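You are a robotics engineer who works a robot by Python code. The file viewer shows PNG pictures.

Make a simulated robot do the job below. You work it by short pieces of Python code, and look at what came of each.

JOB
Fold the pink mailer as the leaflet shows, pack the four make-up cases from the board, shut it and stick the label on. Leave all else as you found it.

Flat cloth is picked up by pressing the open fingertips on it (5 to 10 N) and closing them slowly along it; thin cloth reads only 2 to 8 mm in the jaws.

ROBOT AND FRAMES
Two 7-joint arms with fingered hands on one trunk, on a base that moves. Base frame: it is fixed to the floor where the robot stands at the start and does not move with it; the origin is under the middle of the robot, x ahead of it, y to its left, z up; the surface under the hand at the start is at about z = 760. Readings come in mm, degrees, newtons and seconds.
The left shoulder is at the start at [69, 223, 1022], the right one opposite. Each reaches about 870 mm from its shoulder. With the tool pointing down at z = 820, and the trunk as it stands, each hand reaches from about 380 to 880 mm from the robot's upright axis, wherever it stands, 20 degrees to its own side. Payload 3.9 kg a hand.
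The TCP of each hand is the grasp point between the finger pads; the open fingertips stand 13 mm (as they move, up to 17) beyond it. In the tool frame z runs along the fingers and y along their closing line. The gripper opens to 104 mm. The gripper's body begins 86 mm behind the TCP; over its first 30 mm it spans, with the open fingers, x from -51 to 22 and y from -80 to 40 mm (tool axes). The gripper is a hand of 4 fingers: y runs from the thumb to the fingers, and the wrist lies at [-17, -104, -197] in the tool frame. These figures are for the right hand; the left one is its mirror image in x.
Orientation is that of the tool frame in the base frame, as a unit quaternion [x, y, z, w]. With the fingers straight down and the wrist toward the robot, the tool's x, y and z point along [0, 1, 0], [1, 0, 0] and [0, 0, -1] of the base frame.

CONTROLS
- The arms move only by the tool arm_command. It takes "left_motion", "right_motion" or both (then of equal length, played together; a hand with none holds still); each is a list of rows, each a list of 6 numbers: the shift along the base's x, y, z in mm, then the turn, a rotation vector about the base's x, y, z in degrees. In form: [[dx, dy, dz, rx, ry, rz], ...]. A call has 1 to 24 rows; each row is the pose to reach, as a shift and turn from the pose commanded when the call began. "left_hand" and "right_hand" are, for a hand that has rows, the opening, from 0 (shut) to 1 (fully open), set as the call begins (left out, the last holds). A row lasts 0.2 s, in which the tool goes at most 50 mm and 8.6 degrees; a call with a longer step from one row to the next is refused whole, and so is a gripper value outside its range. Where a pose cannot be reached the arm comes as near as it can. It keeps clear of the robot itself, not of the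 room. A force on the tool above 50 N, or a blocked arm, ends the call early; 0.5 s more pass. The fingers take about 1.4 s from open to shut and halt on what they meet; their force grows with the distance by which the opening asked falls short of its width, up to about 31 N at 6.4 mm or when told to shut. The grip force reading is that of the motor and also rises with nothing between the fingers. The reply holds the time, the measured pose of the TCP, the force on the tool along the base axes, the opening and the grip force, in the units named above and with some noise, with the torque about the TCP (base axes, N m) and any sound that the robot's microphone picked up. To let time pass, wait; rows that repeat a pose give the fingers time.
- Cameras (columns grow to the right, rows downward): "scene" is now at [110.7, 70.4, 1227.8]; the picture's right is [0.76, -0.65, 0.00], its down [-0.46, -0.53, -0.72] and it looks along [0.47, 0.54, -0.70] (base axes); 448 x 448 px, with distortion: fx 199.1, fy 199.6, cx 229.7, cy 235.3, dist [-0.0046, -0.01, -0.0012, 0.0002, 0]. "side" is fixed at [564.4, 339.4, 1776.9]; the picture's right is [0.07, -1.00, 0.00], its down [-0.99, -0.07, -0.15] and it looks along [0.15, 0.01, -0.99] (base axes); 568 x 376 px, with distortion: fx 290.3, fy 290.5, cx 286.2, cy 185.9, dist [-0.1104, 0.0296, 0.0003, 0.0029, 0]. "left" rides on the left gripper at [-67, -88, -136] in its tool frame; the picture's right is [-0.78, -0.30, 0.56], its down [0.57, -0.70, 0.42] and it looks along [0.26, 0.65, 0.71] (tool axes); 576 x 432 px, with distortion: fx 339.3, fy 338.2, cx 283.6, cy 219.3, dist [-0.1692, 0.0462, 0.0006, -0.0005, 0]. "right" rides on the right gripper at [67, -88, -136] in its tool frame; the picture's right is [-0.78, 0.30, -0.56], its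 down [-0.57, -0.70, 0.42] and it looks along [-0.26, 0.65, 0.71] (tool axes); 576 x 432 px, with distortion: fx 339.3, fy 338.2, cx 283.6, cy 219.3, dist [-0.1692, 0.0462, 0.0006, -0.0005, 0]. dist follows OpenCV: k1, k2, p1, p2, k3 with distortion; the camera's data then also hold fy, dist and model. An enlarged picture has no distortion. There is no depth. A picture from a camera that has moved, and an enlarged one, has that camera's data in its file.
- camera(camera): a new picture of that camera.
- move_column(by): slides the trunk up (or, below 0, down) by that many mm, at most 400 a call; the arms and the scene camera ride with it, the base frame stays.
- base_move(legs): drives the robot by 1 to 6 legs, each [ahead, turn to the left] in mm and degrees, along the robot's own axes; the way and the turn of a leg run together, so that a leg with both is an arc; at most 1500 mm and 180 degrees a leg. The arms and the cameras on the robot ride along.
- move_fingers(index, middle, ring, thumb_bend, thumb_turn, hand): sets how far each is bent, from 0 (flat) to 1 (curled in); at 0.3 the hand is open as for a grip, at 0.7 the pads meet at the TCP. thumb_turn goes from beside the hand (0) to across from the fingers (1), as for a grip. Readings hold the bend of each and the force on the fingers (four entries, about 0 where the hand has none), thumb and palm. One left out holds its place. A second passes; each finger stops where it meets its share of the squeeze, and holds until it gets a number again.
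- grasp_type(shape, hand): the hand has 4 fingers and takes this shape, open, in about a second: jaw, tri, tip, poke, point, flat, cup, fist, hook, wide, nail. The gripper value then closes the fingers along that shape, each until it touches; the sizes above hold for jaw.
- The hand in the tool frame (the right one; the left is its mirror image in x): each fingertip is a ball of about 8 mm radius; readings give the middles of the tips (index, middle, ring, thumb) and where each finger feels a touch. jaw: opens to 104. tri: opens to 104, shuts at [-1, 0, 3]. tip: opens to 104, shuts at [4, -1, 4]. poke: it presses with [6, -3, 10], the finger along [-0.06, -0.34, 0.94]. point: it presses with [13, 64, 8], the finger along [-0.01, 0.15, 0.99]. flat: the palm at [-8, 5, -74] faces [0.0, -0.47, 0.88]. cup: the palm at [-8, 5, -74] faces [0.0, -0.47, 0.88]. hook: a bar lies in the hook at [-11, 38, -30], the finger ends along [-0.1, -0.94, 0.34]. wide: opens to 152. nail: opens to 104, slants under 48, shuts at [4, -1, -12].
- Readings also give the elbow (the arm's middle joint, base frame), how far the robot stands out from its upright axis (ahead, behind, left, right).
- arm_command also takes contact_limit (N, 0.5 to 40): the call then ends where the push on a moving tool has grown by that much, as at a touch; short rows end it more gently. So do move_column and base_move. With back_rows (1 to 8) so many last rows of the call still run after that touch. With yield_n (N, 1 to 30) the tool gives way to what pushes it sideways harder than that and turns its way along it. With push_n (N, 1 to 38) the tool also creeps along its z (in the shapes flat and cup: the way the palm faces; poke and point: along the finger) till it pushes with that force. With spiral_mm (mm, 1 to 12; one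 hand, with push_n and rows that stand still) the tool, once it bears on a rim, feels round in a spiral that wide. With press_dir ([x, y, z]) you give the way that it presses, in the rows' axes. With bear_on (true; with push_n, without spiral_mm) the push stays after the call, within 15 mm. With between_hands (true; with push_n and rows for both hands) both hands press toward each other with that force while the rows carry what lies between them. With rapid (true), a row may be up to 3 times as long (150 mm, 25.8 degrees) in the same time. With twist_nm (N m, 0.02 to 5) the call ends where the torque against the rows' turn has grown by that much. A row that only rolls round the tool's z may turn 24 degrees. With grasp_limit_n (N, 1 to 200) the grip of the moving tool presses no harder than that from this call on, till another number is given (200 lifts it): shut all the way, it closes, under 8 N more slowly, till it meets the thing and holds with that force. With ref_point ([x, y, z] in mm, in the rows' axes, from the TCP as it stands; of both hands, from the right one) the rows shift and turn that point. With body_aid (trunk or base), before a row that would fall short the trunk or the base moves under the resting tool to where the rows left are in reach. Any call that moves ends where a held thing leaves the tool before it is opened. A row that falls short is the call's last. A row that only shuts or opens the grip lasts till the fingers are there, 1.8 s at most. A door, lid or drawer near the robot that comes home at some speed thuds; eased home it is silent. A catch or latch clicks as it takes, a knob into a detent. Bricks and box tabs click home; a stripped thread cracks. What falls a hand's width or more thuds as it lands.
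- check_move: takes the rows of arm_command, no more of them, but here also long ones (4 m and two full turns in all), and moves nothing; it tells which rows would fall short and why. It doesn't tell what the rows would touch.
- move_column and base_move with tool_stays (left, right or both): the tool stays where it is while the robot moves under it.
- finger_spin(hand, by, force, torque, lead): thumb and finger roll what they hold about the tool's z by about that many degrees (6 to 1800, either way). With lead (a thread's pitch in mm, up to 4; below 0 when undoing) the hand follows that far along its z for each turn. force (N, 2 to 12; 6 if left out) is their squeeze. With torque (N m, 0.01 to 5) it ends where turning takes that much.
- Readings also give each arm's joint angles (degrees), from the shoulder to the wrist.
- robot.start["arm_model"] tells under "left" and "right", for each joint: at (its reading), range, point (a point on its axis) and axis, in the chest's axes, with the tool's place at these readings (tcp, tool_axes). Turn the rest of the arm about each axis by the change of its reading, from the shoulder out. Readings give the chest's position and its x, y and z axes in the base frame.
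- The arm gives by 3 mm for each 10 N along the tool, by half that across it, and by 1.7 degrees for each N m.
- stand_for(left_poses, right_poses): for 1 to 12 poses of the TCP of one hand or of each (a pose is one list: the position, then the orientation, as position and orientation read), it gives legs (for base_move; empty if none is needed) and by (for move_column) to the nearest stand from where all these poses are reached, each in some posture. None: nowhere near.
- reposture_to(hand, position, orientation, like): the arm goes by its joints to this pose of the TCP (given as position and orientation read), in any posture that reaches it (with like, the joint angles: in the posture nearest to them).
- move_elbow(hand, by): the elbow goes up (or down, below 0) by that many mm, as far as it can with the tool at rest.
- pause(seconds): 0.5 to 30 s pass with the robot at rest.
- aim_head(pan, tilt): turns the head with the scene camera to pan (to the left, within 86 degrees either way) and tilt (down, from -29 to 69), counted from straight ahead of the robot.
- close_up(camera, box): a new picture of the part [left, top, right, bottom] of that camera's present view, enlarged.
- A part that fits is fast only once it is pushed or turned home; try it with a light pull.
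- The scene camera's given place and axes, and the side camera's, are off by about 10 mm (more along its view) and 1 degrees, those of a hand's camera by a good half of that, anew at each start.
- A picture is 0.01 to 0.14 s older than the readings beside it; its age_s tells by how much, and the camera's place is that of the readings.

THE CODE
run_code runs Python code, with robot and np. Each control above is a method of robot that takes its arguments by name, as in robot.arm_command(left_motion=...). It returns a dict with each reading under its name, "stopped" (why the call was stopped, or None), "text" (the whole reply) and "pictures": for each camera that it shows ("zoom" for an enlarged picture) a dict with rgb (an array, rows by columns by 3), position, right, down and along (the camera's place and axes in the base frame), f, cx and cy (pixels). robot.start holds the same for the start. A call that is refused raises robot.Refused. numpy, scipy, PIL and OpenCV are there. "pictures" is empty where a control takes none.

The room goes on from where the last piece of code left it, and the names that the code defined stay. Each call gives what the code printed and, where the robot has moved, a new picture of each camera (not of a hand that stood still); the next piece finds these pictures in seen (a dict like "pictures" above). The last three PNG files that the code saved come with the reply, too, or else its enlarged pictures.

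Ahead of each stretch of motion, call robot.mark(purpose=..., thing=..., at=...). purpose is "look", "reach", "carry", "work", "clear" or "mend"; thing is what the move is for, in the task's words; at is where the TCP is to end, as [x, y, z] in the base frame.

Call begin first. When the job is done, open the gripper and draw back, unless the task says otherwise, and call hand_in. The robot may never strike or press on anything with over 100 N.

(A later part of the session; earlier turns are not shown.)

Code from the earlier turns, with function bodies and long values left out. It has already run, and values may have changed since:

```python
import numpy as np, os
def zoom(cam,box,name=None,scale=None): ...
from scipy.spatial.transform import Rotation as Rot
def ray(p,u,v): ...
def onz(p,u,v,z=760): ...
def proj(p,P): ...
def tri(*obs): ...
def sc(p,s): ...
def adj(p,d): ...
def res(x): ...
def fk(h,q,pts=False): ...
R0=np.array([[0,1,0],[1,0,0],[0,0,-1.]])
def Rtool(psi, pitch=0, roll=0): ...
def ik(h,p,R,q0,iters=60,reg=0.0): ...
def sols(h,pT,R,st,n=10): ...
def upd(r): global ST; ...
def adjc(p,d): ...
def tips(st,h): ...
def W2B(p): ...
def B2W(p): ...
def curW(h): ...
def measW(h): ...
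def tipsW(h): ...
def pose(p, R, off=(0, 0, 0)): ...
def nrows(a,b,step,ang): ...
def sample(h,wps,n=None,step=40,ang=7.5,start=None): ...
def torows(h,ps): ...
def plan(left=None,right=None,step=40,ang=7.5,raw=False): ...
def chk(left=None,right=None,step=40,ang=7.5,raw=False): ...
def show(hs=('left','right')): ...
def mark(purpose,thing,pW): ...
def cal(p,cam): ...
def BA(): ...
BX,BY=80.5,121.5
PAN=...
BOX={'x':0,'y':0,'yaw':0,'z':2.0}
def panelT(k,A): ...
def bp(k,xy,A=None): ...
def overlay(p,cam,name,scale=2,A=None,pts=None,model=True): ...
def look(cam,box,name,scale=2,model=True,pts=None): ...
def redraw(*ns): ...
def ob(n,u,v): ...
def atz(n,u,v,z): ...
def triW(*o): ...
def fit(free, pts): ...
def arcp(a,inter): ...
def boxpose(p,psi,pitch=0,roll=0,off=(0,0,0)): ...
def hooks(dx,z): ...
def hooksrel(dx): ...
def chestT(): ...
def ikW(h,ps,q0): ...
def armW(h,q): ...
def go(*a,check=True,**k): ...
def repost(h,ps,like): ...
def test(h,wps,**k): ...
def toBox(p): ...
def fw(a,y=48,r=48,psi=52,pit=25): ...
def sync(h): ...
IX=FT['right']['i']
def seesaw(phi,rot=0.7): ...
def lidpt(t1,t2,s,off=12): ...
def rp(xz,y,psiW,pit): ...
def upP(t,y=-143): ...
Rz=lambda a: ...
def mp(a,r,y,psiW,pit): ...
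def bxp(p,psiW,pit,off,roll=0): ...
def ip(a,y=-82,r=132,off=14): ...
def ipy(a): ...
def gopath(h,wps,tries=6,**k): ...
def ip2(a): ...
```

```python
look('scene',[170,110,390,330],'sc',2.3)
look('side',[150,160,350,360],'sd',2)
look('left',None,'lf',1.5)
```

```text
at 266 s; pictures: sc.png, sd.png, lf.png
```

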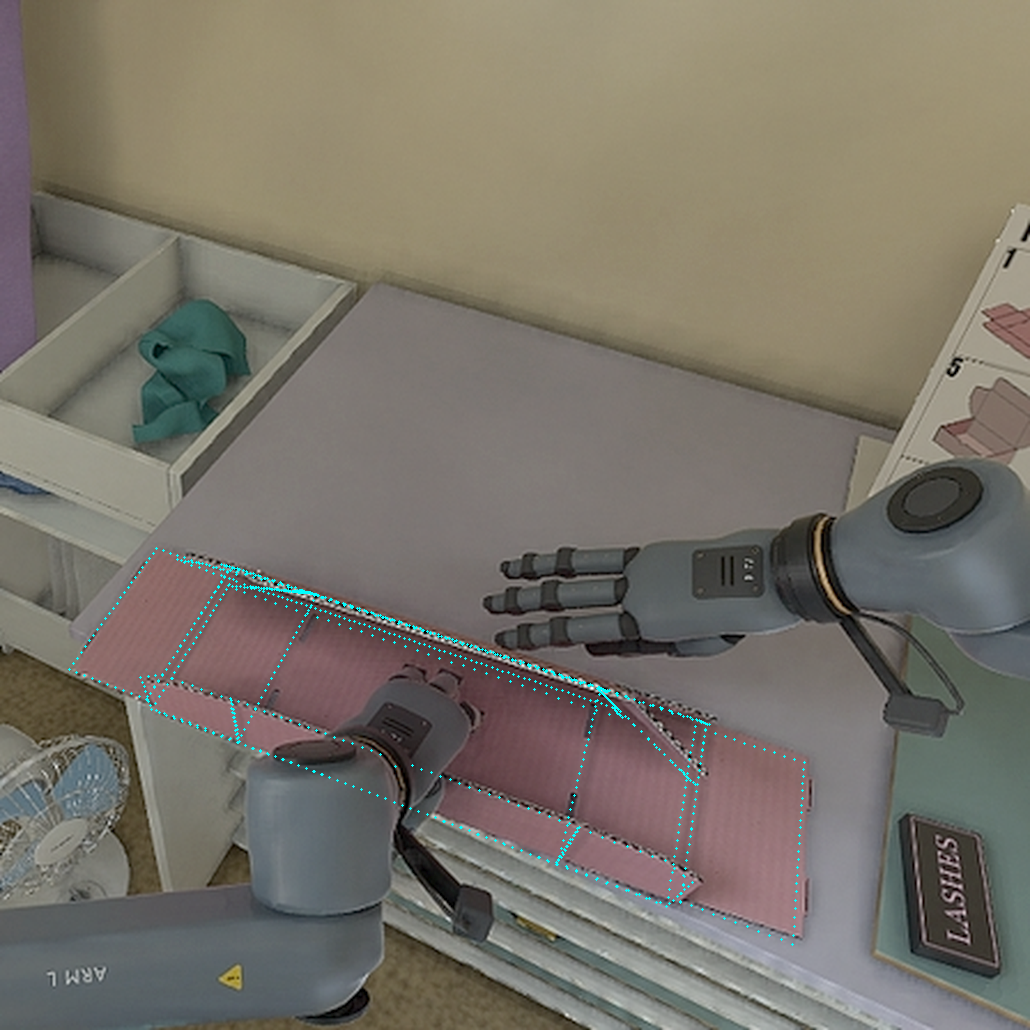

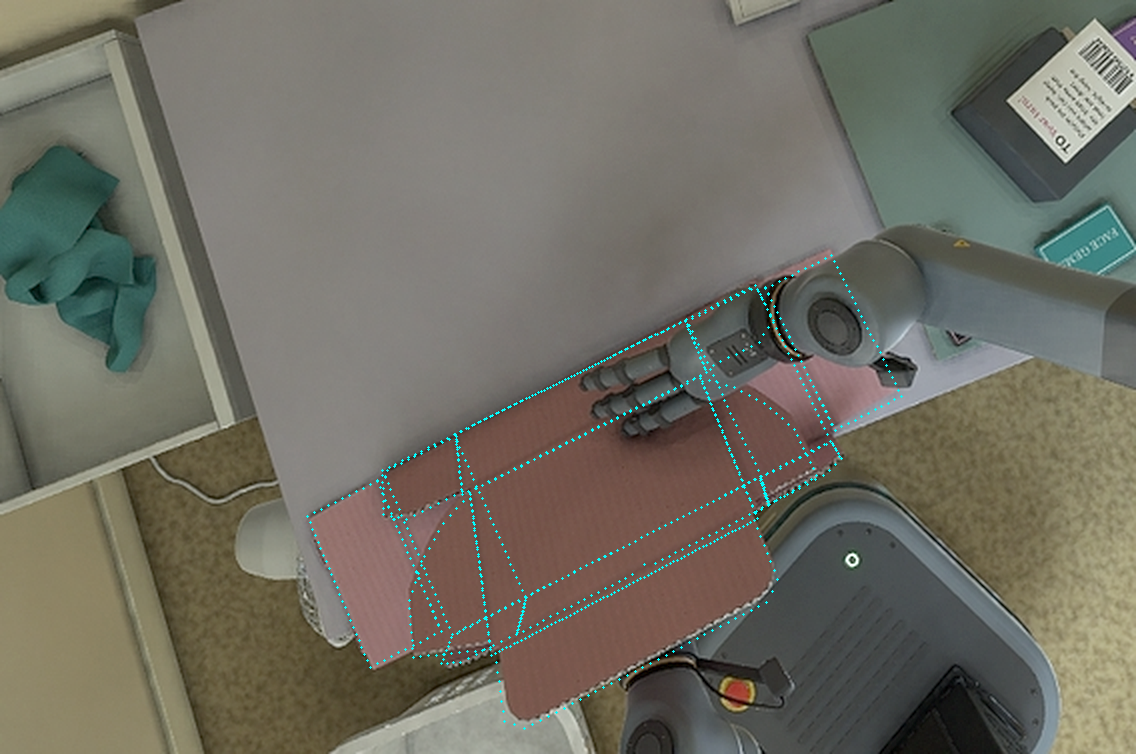

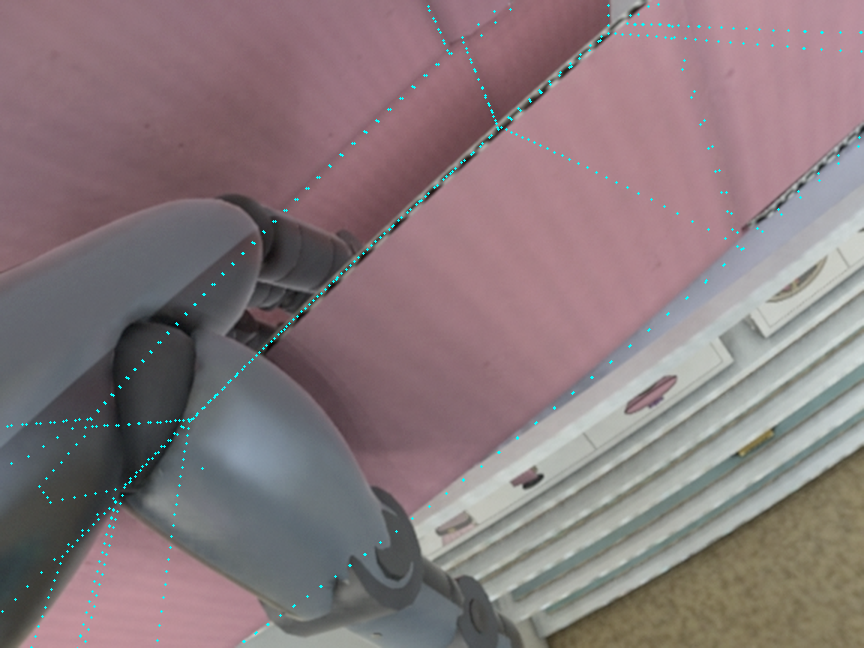

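```python
mark('work','back wall of the mailer',ip2(144)[0])
r=go(right=[ip2(a) for a in (134,137,140,143,146)],contact_limit=6)
print(r['stopped']);show(['left'])
look('scene',[170,110,390,330],'sc',2.3,model=False)
look('side',[150,160,350,360],'sd',2)
```

```text
>> ['left_still pressing with: 30', 'left_touch: [-, [10.0, 63.3, 11.9], -, -]', 'right_touch: [[21.9, 98.5, -22.5], -, -, -]']
STOPPED stopped in row 1 (right hand): the force on the tool changed by as much as was asked; the commanded pose now lies on the row's line, as far along as the tool got
right W [-101.  -102.7   53.4] cmd [-101.  -102.7   53.4] F [ 2.4 -0.   1.5] w 46.8 ff [3.4, 0.0, 0.1, 0.0, 0.0, 0.0] q [ 56.  85. -90. 102. -33.  20.  67.] elb [-283.1 -486.9  401.3]
   tipsW [[-157.1, -22.3, 73.1], [-135.2, -3.3, 80.0], [-109.1, -4.2, 95.3], [-133.5, -78.6, 75.1]] bend [0.0, 0.0, 0.0, 0.98, 1.0]
stopped in row 1 (right hand): the force on the tool changed by as much as was asked; the commanded pose now lies on the row's line, as far along as the tool got
left W [-227.4   -3.4    0.4] cmd [-230.8   -5.7    1.1] F [ 1.5  6.3 29.8] w 93.6 ff [0.1, 28.9, 0.1, 0.0, 0.0, 0.0] q [ 30.  29. -73. 108.  -7. -60.  65.] elb [-626.7  245.6  169. ]
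   tipsW [[-169.9, -16.5, 10.9], [-167.0, 7.1, 9.9], [-168.4, 30.8, 13.8], [-286.3, -2.6, -12.8]] bend [0.31, 0.3, 0.3, 0.36, 0.97]
at 271 s; pictures: scene, right, side, sc.png, sd.png
```

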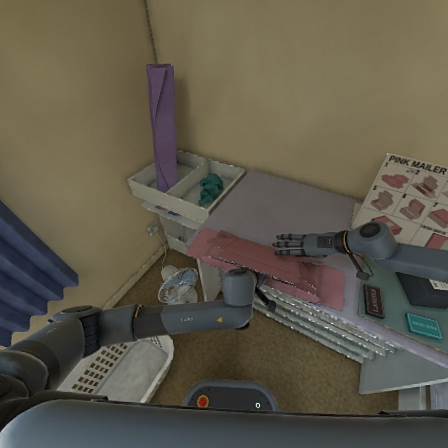

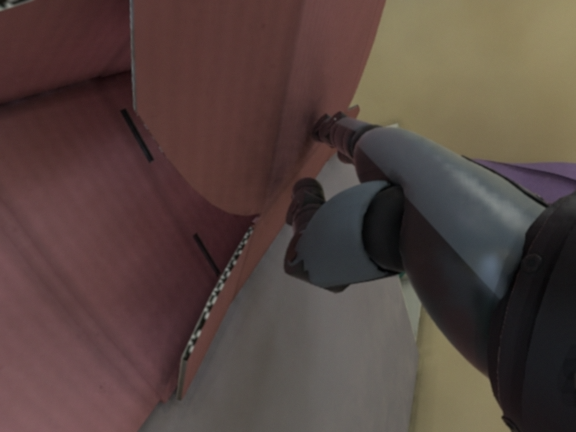

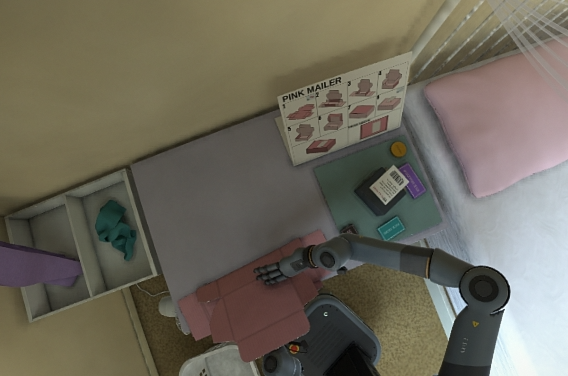

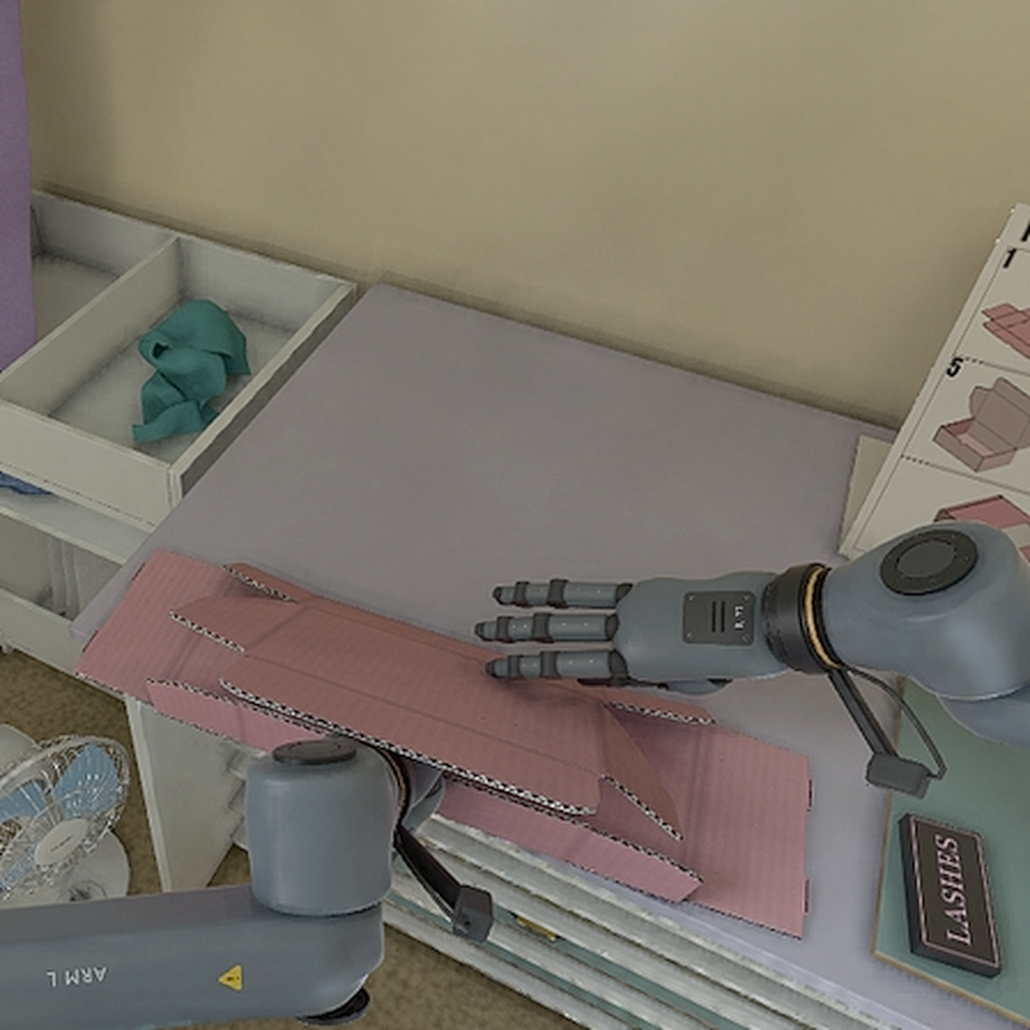

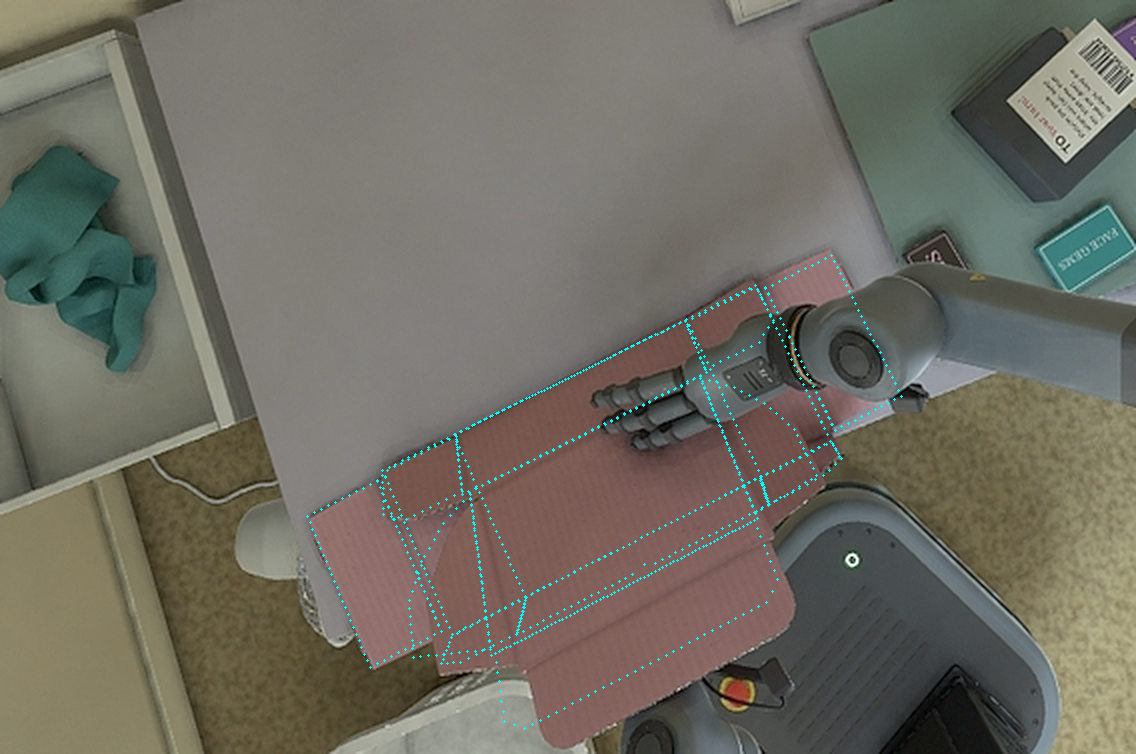

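```python
print(toBox(tipsW('right')[0]))
A=dict(BOX)
fit(['back'],[('sc',224,567,'ebL',(132,195)),('sc',612,704,'back',(153,-120))])
fit(['lid'],[('sc',171,613,'lfL',(278,176)),('sc',243,650,'lid',(303,113)),('sc',603,775,'lid',(303,-113))])
look('scene',[170,170,330,330],'sc2',2.3)
look('right',None,'rt',1.5)
```

```text
[ 10.  -43.   73.1]
{'back': 134.5} res mm [4.1 6.2]
{'lid': 11.0} res mm [5.6 5.4 5. ]
at 275 s; pictures: sc2.png, rt.png
```

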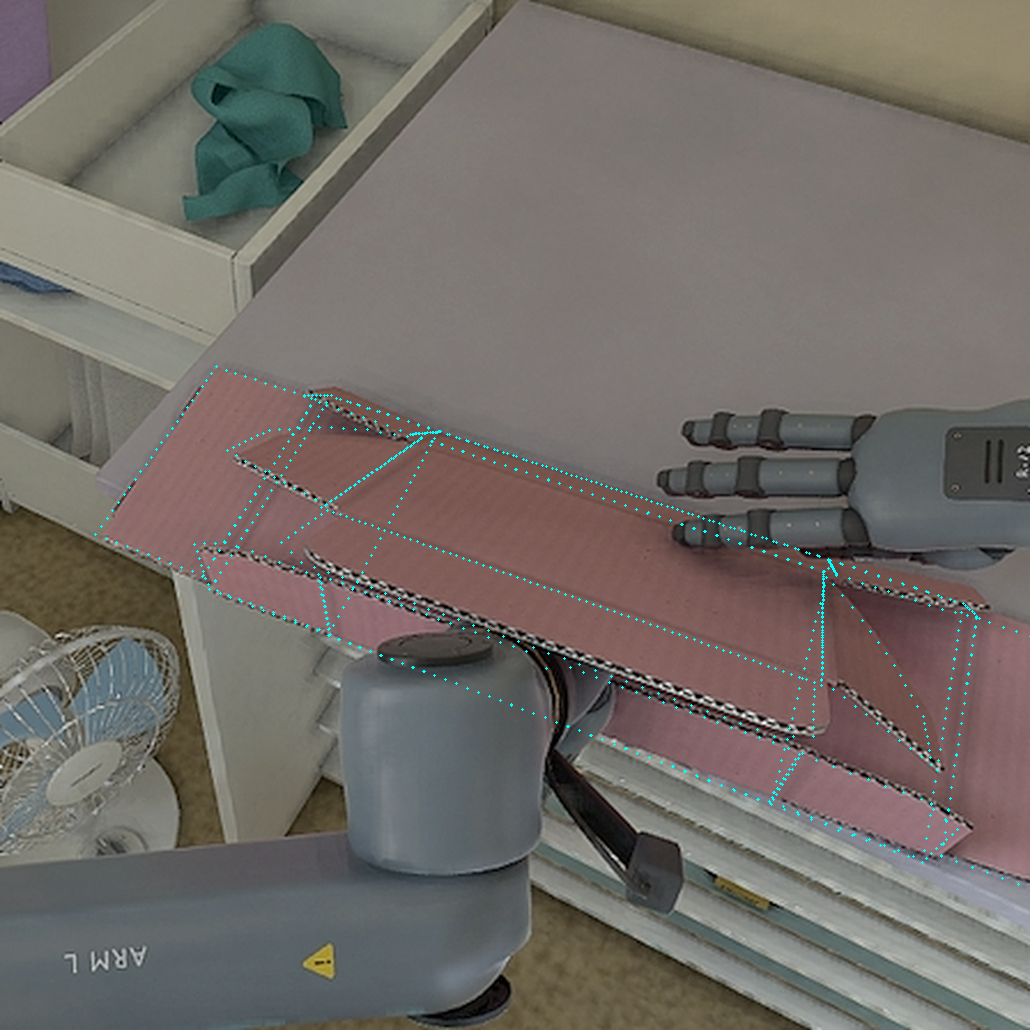

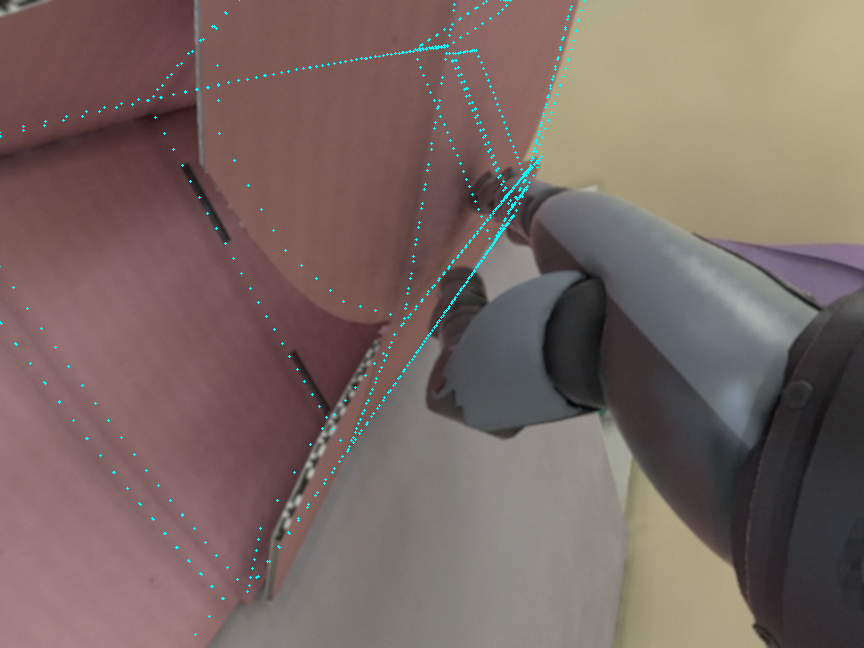

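```python
look('side',[170,225,350,365],'sd',2.2,model=False)
look('scene',[170,170,370,330],'sc',2.3,model=False)
```

```text
at 278 s; pictures: sd.png, sc.png
```

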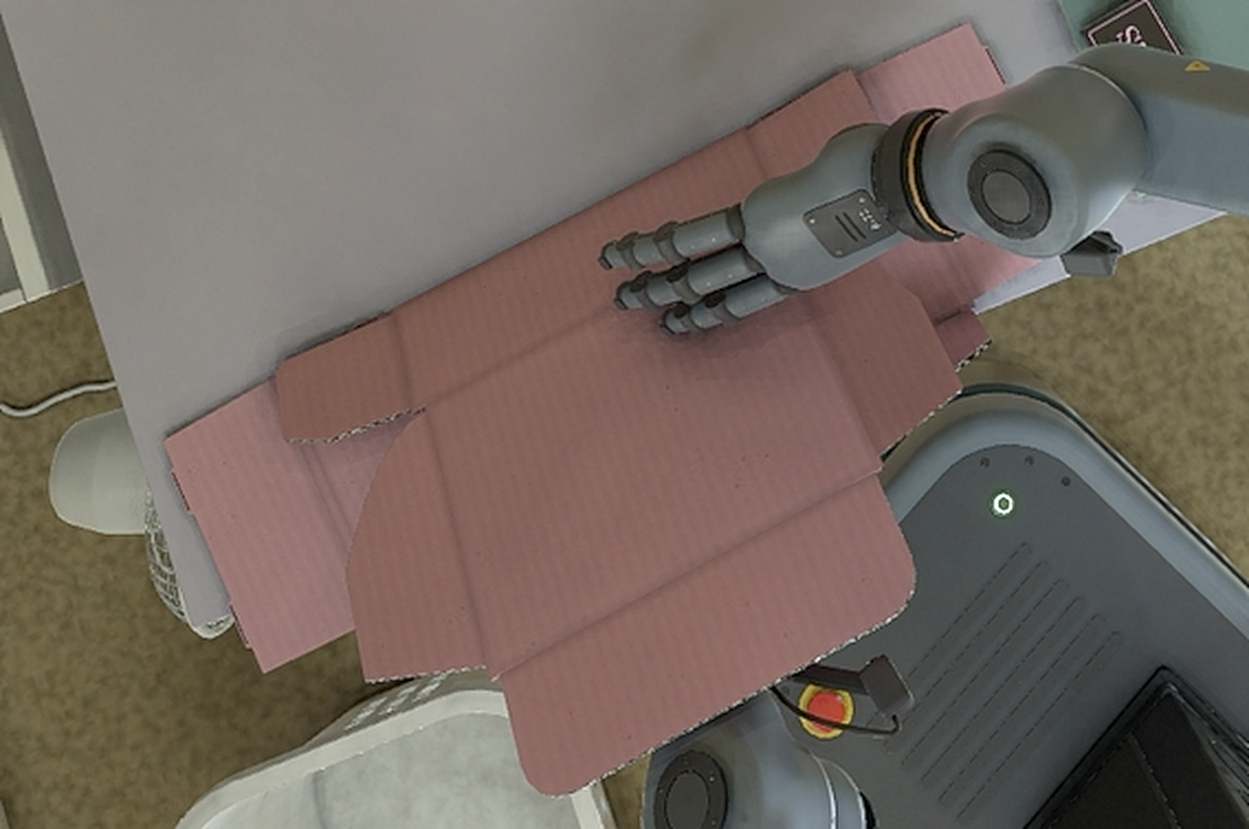

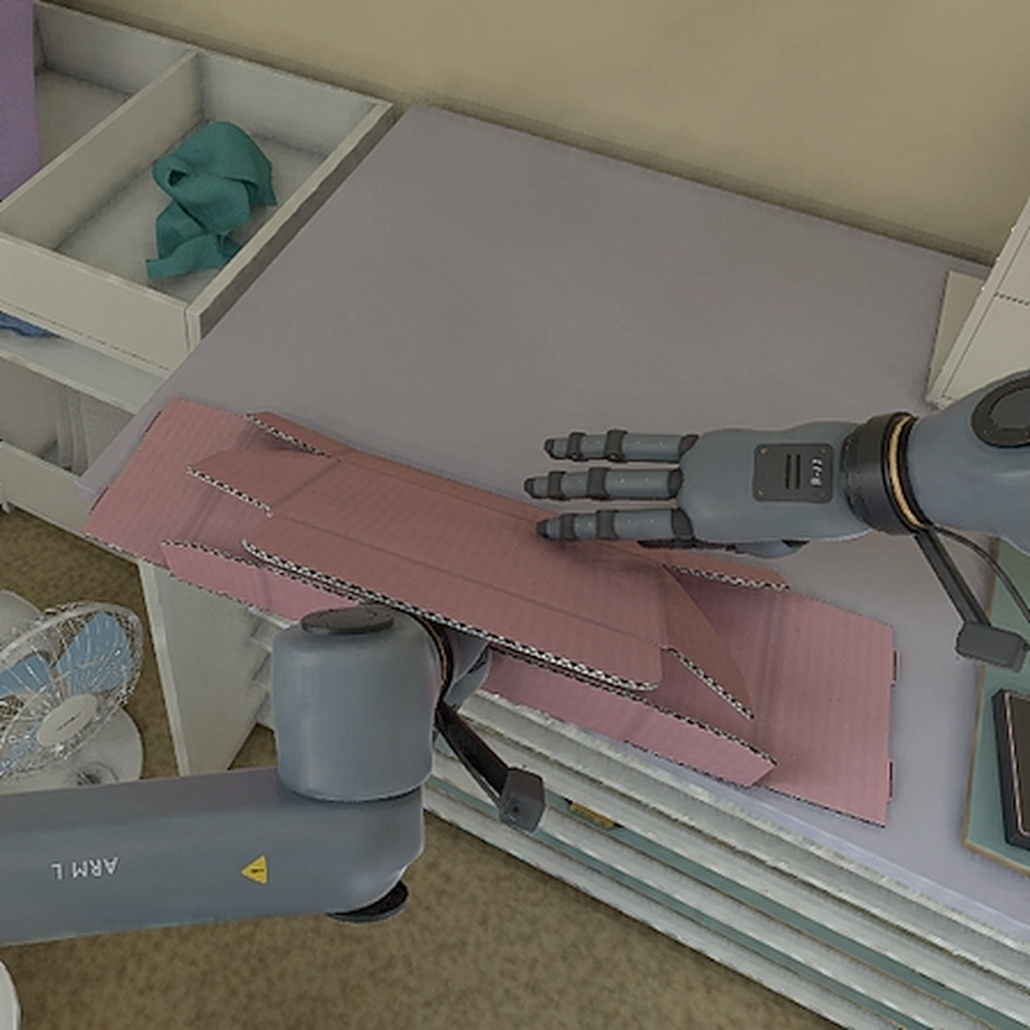

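```python
fit(['x','y','yaw'],[('sd',164,438,'inL',(73.5,274)),('sd',267,672,'inL',(-73.5,274)),('sd',970,23,'inR',(73.5,-274)),('sc',175,399,'inL',(73.5,274)),('sc',85,532,'inL',(-73.5,274)),('sc',892,627,'inR',(73.5,-274)),('sc',884,824,'inR',(-73.5,-274))])
fit(['back','lid'],[('sd',426,408,'lid',(154,113)),('sd',287,440,'ebL',(132,195)),('sc',245,415,'ebL',(132,195)),('sc',786,587,'ebR',(132,-195)),('sc',665,567,'lid',(154,-113)),('sd',497,677,'lid',(308,113)),('sd',881,470,'lid',(308,-113)),('sc',270,513,'lid',(308,113)),('sc',662,647,'lid',(308,-113))])
```

```text
{'x': -168.9, 'y': 15.6, 'yaw': 7.2} res mm [1.4 1.7 1.1 1.  3.3 0.8 0.9]
{'back': 136.4, 'lid': 8.8} res mm [3.4 1.9 5.4 4.4 5.5 2.8 3.4 3.2 2.6]
at 278 s; pictures: none, as the robot has not moved
```

```python
def ip3(a):
    t=np.radians(a);r_=np.interp(a,[66,100,140],[62,95,100]);off=np.interp(a,[110,140],[13,9])
    return bxp((BX+r_*np.cos(t)+off*np.sin(t),np.interp(a,[66,100,140],[-125,-75,-44]),2+r_*np.sin(t)-off*np.cos(t)),np.interp(a,[86,115],[105,110]),np.interp(a,[86,115],[6,2]),IX,np.interp(a,[90,140],[0,-25]))
print(BX,ip3(140)[0],curW('right')[0])
wps=[ip3(a) for a in (132,122,112,102,92,82,74,66)]
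print(test('right',wps))
mark('clear','back wall of the mailer',wps[-1][0])
r=go(right=wps,step=18)
BOX.update(back=80,lid=3)
look('scene',[170,110,390,330],'sc',2.3)
look('side',[150,160,350,360],'sd',2)
```

```text
80.5 [ -96.7 -106.2   55.2] [-101.  -102.7   53.4]
every row is in reach
>> ['left_still pressing with: 30', 'left_touch: [-, [9.4, 63.2, 11.6], -, -]']
right W [   1.6 -179.    19. ] cmd [   3.1 -178.2   19.4] F [0.8 0.9 0. ] w 46.6 ff [0.0, 0.0, 0.0, 0.0, 0.1, 0.0] q [ 59.  63. -95.  48. -19.  65.  67.] elb [-239.4 -404.9  345.7]
   tipsW [[-40.4, -94.7, 52.9], [-16.2, -76.3, 48.8], [13.9, -77.7, 52.1], [-18.4, -151.7, 50.0]] bend [0.0, 0.0, 0.0, 0.98, 1.0]
at 286 s; pictures: scene, right, side, sc.png, sd.png
```

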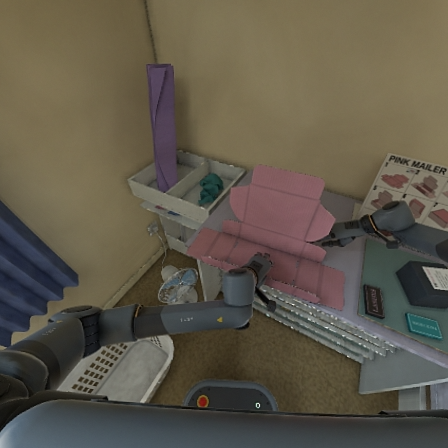

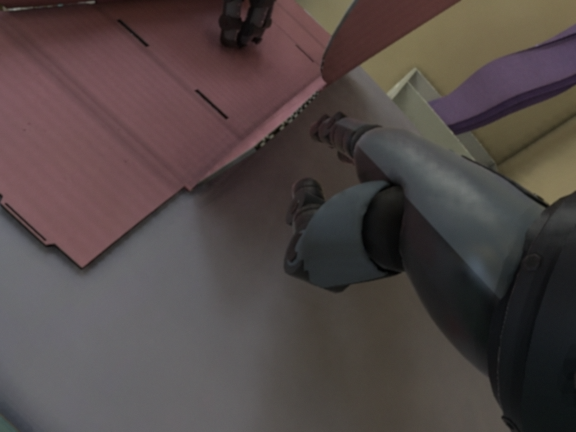

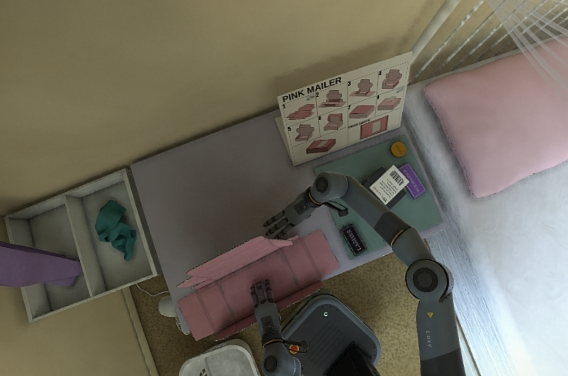

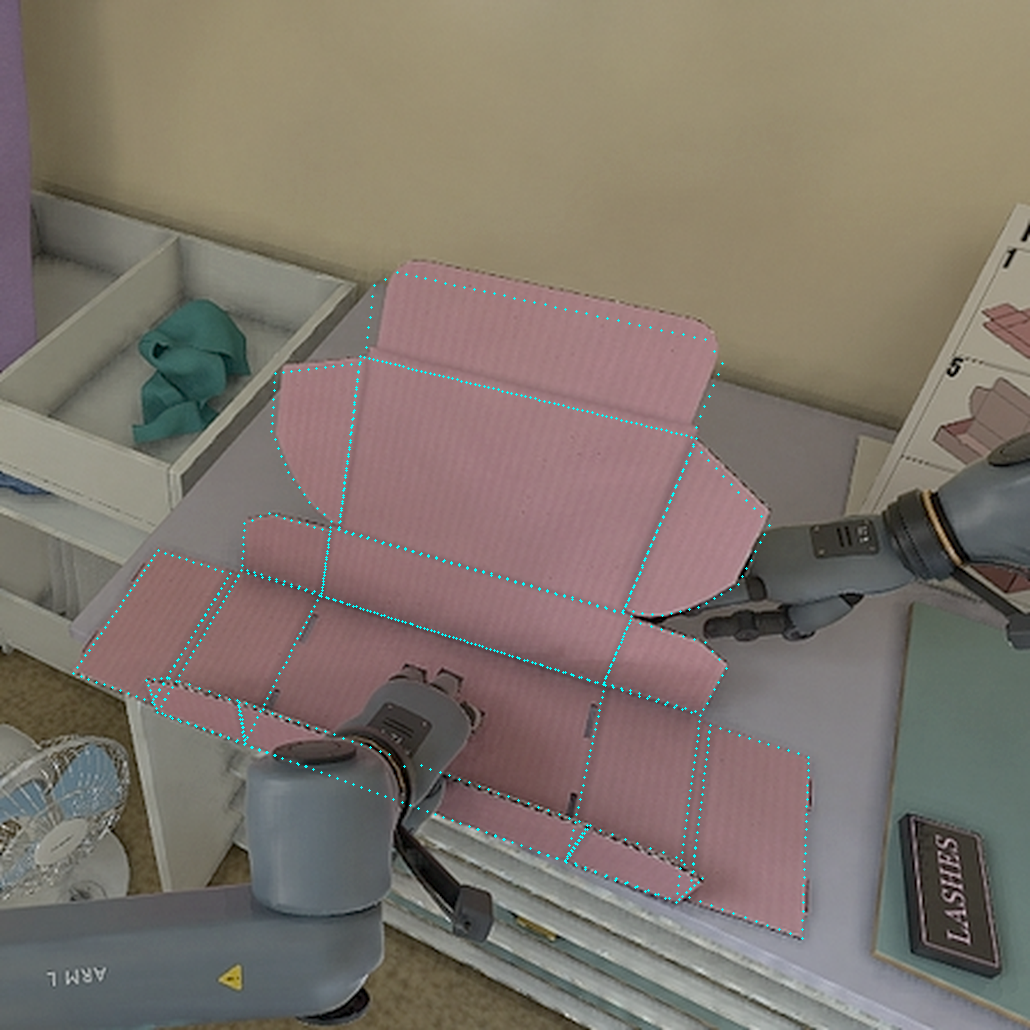

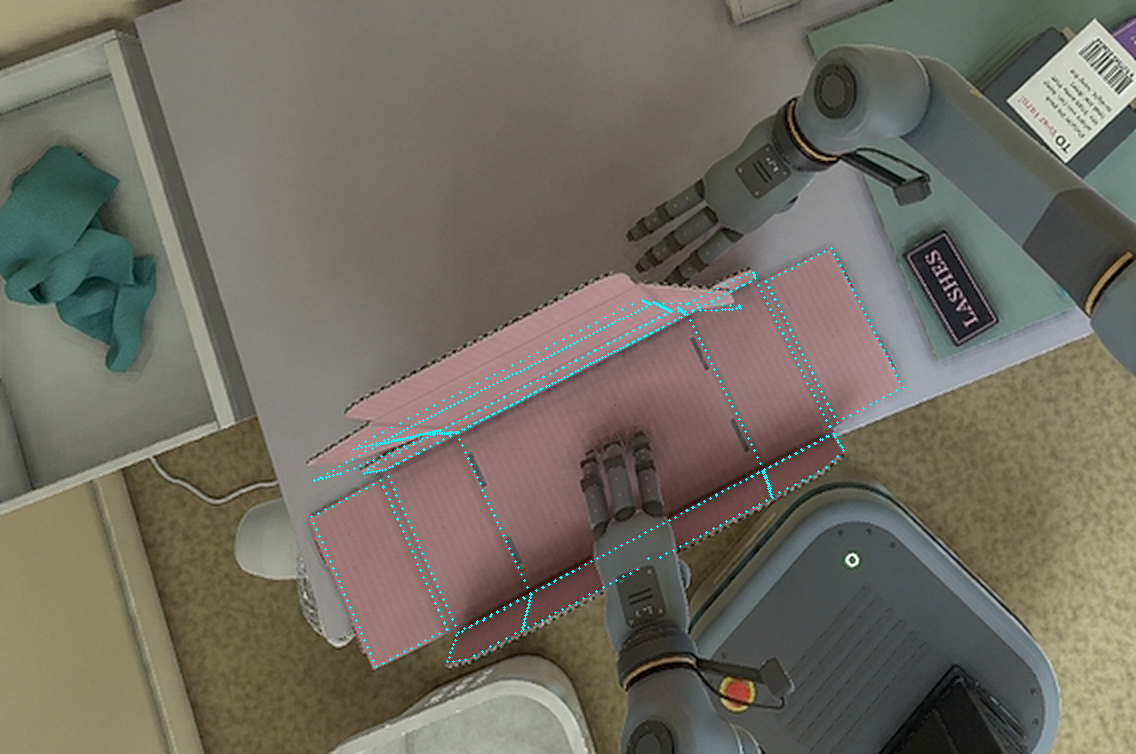

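```python
fit(['back','lid','tuck'],[('sc',282,370,'lfL',(278,176)),('sc',365,353,'lid',(303,113)),('sc',698,436,'lid',(303,-113)),('sc',728,666,'ebR',(132,-195)),('sc',412,261,'tuck',(372,96)),('sd',306,464,'lfL',(278,176)),('sd',612,274,'tuck',(372,-96)),('sd',752,270,'ebR',(132,-195))])
pL,RL=measW('left')
print(Rot.from_matrix(RL@R0.T).as_euler('ZYX',degrees=True))
L1=(pL+np.array([0,5,10]),curW('left')[1]);L2=(pL+np.array([-14,52,10]),curW('left')[1])
xe=80.5+42/np.tan(np.radians(BOX['back']))
R1=bxp((xe+22,-178,44),105,6,IX)
print(test('left',[L1,L2]),test('right',[R1]))
mark('reach','back right ear of the mailer',R1[0])
r=go(left=[L1,L2],right=[R1],step=20)
R2=(R1[0]+np.array([-30,0,0]),R1[1]);R3=(R1[0]+np.array([-52,-3,0]),R1[1])
mark('work','mailer blank (turn it for an overhang)',R3[0])
r=go(right=[R2,R3],step=9)
look('scene',[170,110,390,330],'sc',2.3,model=False)
look('side',[150,160,350,360],'sd',2,model=False)
```

```text
{'back': 77.8, 'lid': 0.7, 'tuck': -4.8} res mm [2.7 1.1 2.5 1.7 3.2 1.8 4.  0.3]
[ -1.1 -12.3   0.4]
every row is in reach every row is in reach
>> ['left_touch: [-, [11.1, 55.4, 13.7], -, -]']
left W [-241.1   43.8    5.7] cmd [-241.5   48.5   10.5] F [ 0.  -4.5 20.1] w 92.3 ff [0.0, 19.6, 0.1, 0.0, 0.0, 0.0] q [ 28.  38. -70. 114.  -2. -56.  61.] elb [-649.5  281.4  185.7]
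   tipsW [[-183.8, 29.1, 14.9], [-186.1, 52.3, 11.1], [-180.8, 76.4, 17.6], [-300.2, 46.2, -6.1]] bend [0.31, 0.34, 0.3, 0.36, 0.97]
right W [   5.  -233.6    8.9] cmd [   3.7 -231.6   10. ] F [0.1 0.6 0.2] w 46.6 ff [0.0, 0.0, 0.0, 0.1, 0.0, 0.0] q [ 55.  65. -94.  45. -17.  69.  62.] elb [-250.3 -418.8  339.4]
   tipsW [[-36.9, -149.3, 42.9], [-12.8, -130.9, 38.8], [17.4, -132.2, 42.0], [-15.0, -206.3, 39.9]] bend [0.0, 0.0, 0.0, 0.98, 1.0]
>> ['left_touch: [-, [10.9, 63.0, 13.0], -, -]', 'right_touch: [-, [-3.8, 105.8, -23.1], -, -]']
right W [ -51.2 -234.3    9.9] cmd [ -48.3 -234.6   10. ] F [0.6 0.4 0.4] w 46.6 ff [0.0, 0.5, 0.0, 0.0, 0.0, 0.1] q [ 52.  78. -92.  68. -20.  57.  64.] elb [-272.9 -472.2  368.8]
   tipsW [[-91.9, -149.4, 43.9], [-67.8, -133.0, 39.2], [-37.3, -133.2, 43.4], [-70.9, -206.7, 40.9]] bend [0.0, 0.0, 0.0, 0.98, 1.0]
at 296 s; pictures: scene, right, left, side, sc.png, sd.png
```

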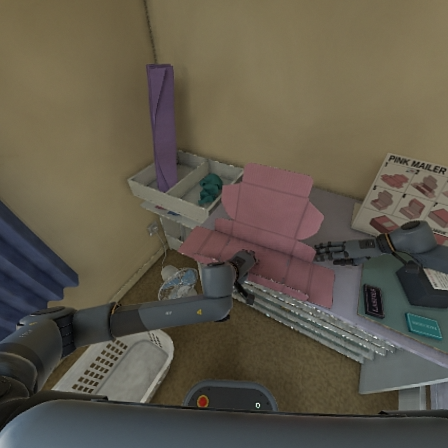

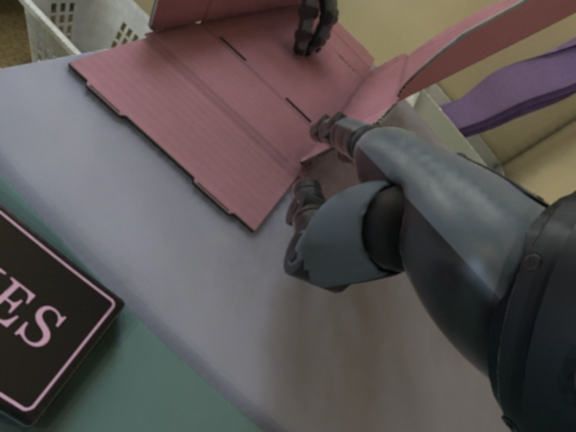

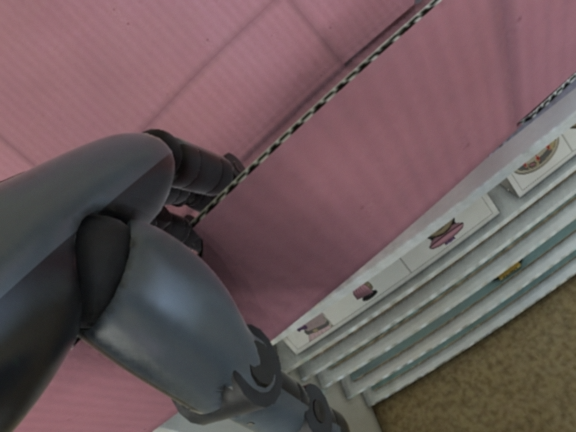

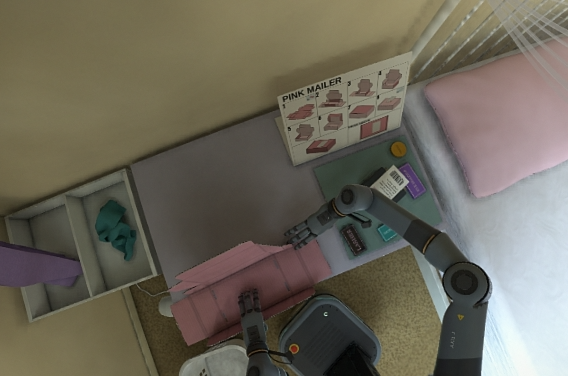

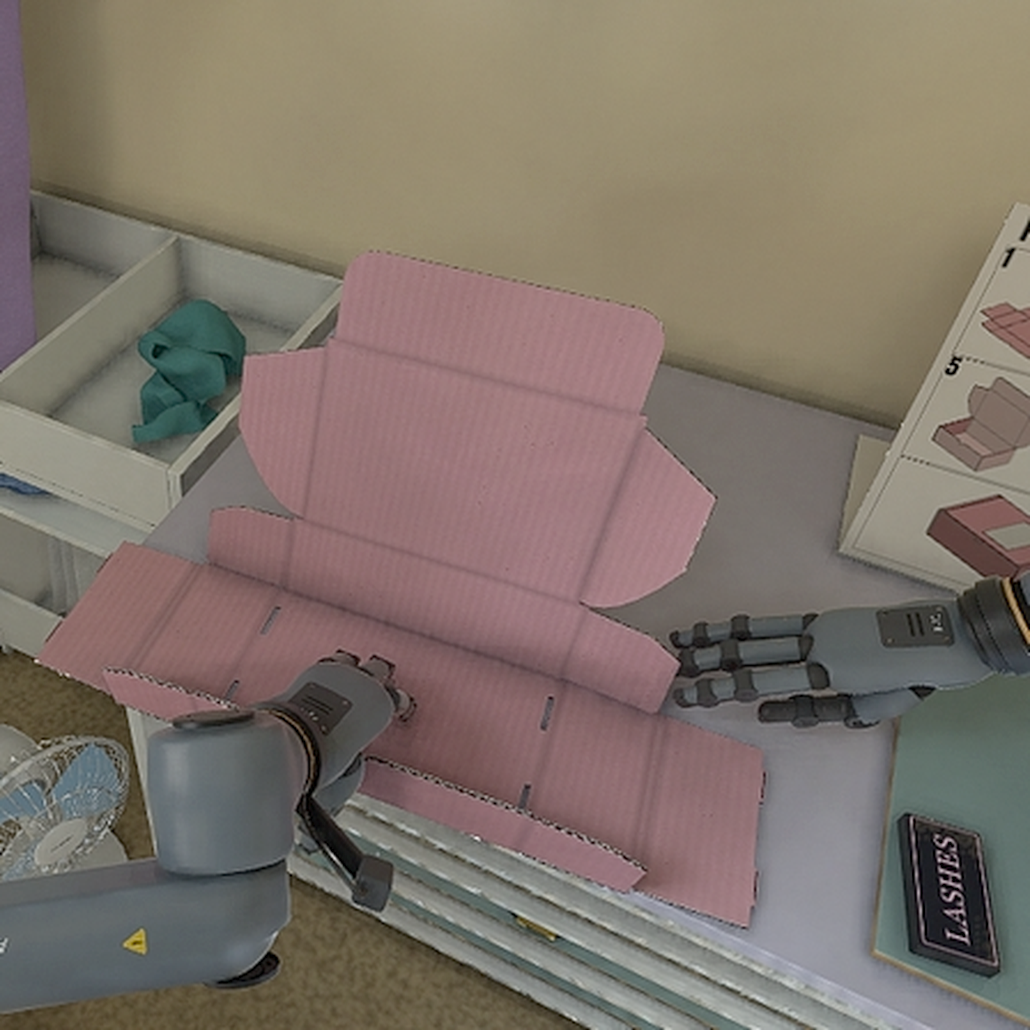

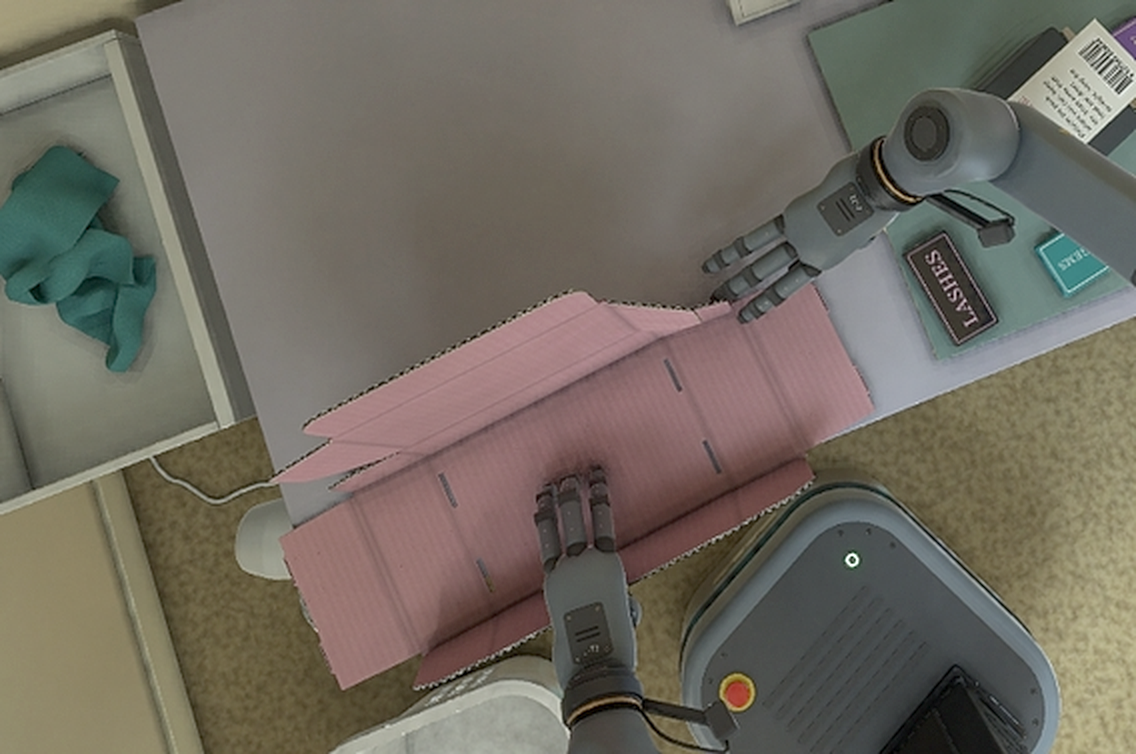

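```python
show()
fit(['x','y','yaw'],[('sd',279,538,'inL',(73.5,274)),('sd',342,689,'inL',(-73.5,274)),('sd',872,412,'inR',(-73.5,-274)),('sc',121,543,'inL',(73.5,274)),('sc',36,662,'inL',(-73.5,274)),('sc',762,748,'inR',(73.5,-274)),('sc',750,926,'inR',(-73.5,-274))])
fit(['ebR'],[('sc',680,662,'ebR',(132,-195)),('sc',657,712,'ebR',(85,-193))])
look('scene',[170,110,390,330],'sc',2.3)
look('side',[150,160,350,360],'sd',2)
print(toBox(tipsW('left')[1]),[toBox(t) for t in tipsW('right')])
```

```text
left W [-243.    43.6    4.2] cmd [-241.5   48.5   10.5] F [-8.5 -1.8 17.6] w 94.0 ff [0.0, 17.9, 0.1, 0.1, 0.0, 0.0] q [ 28.  37. -70. 114.  -2. -57.  61.] elb [-649.3  279.2  184.5]
   tipsW [[-185.5, 29.5, 13.2], [-182.5, 52.2, 11.9], [-183.0, 76.8, 15.9], [-302.4, 45.6, -8.3]] bend [0.31, 0.3, 0.3, 0.36, 0.97]
right W [ -51.2 -234.3    9.9] cmd [ -48.3 -234.6   10. ] F [0.6 0.4 0.4] w 46.6 ff [0.0, 0.5, 0.0, 0.0, 0.0, 0.1] q [ 52.  78. -92.  68. -20.  57.  64.] elb [-272.9 -472.2  368.8]
   tipsW [[-91.9, -149.4, 43.9], [-67.8, -133.0, 39.2], [-37.3, -133.2, 43.4], [-70.9, -206.7, 40.9]] bend [0.0, 0.0, 0.0, 0.98, 1.0]
{'x': -178.1, 'y': 48.4, 'yaw': 6.9} res mm [1.  1.2 3.  1.3 2.3 1.3 3. ]
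{'ebR': 6.3} res mm [3.  4.5]
[-3.9  4.3 11.9] [array([  61.8, -206.7,   43.9]), array([  87.7, -193.3,   39.2]), array([ 117.9, -197.2,   43.4]), array([  75.7, -266.2,   40.9])]
at 299 s; pictures: sc.png, sd.png
```

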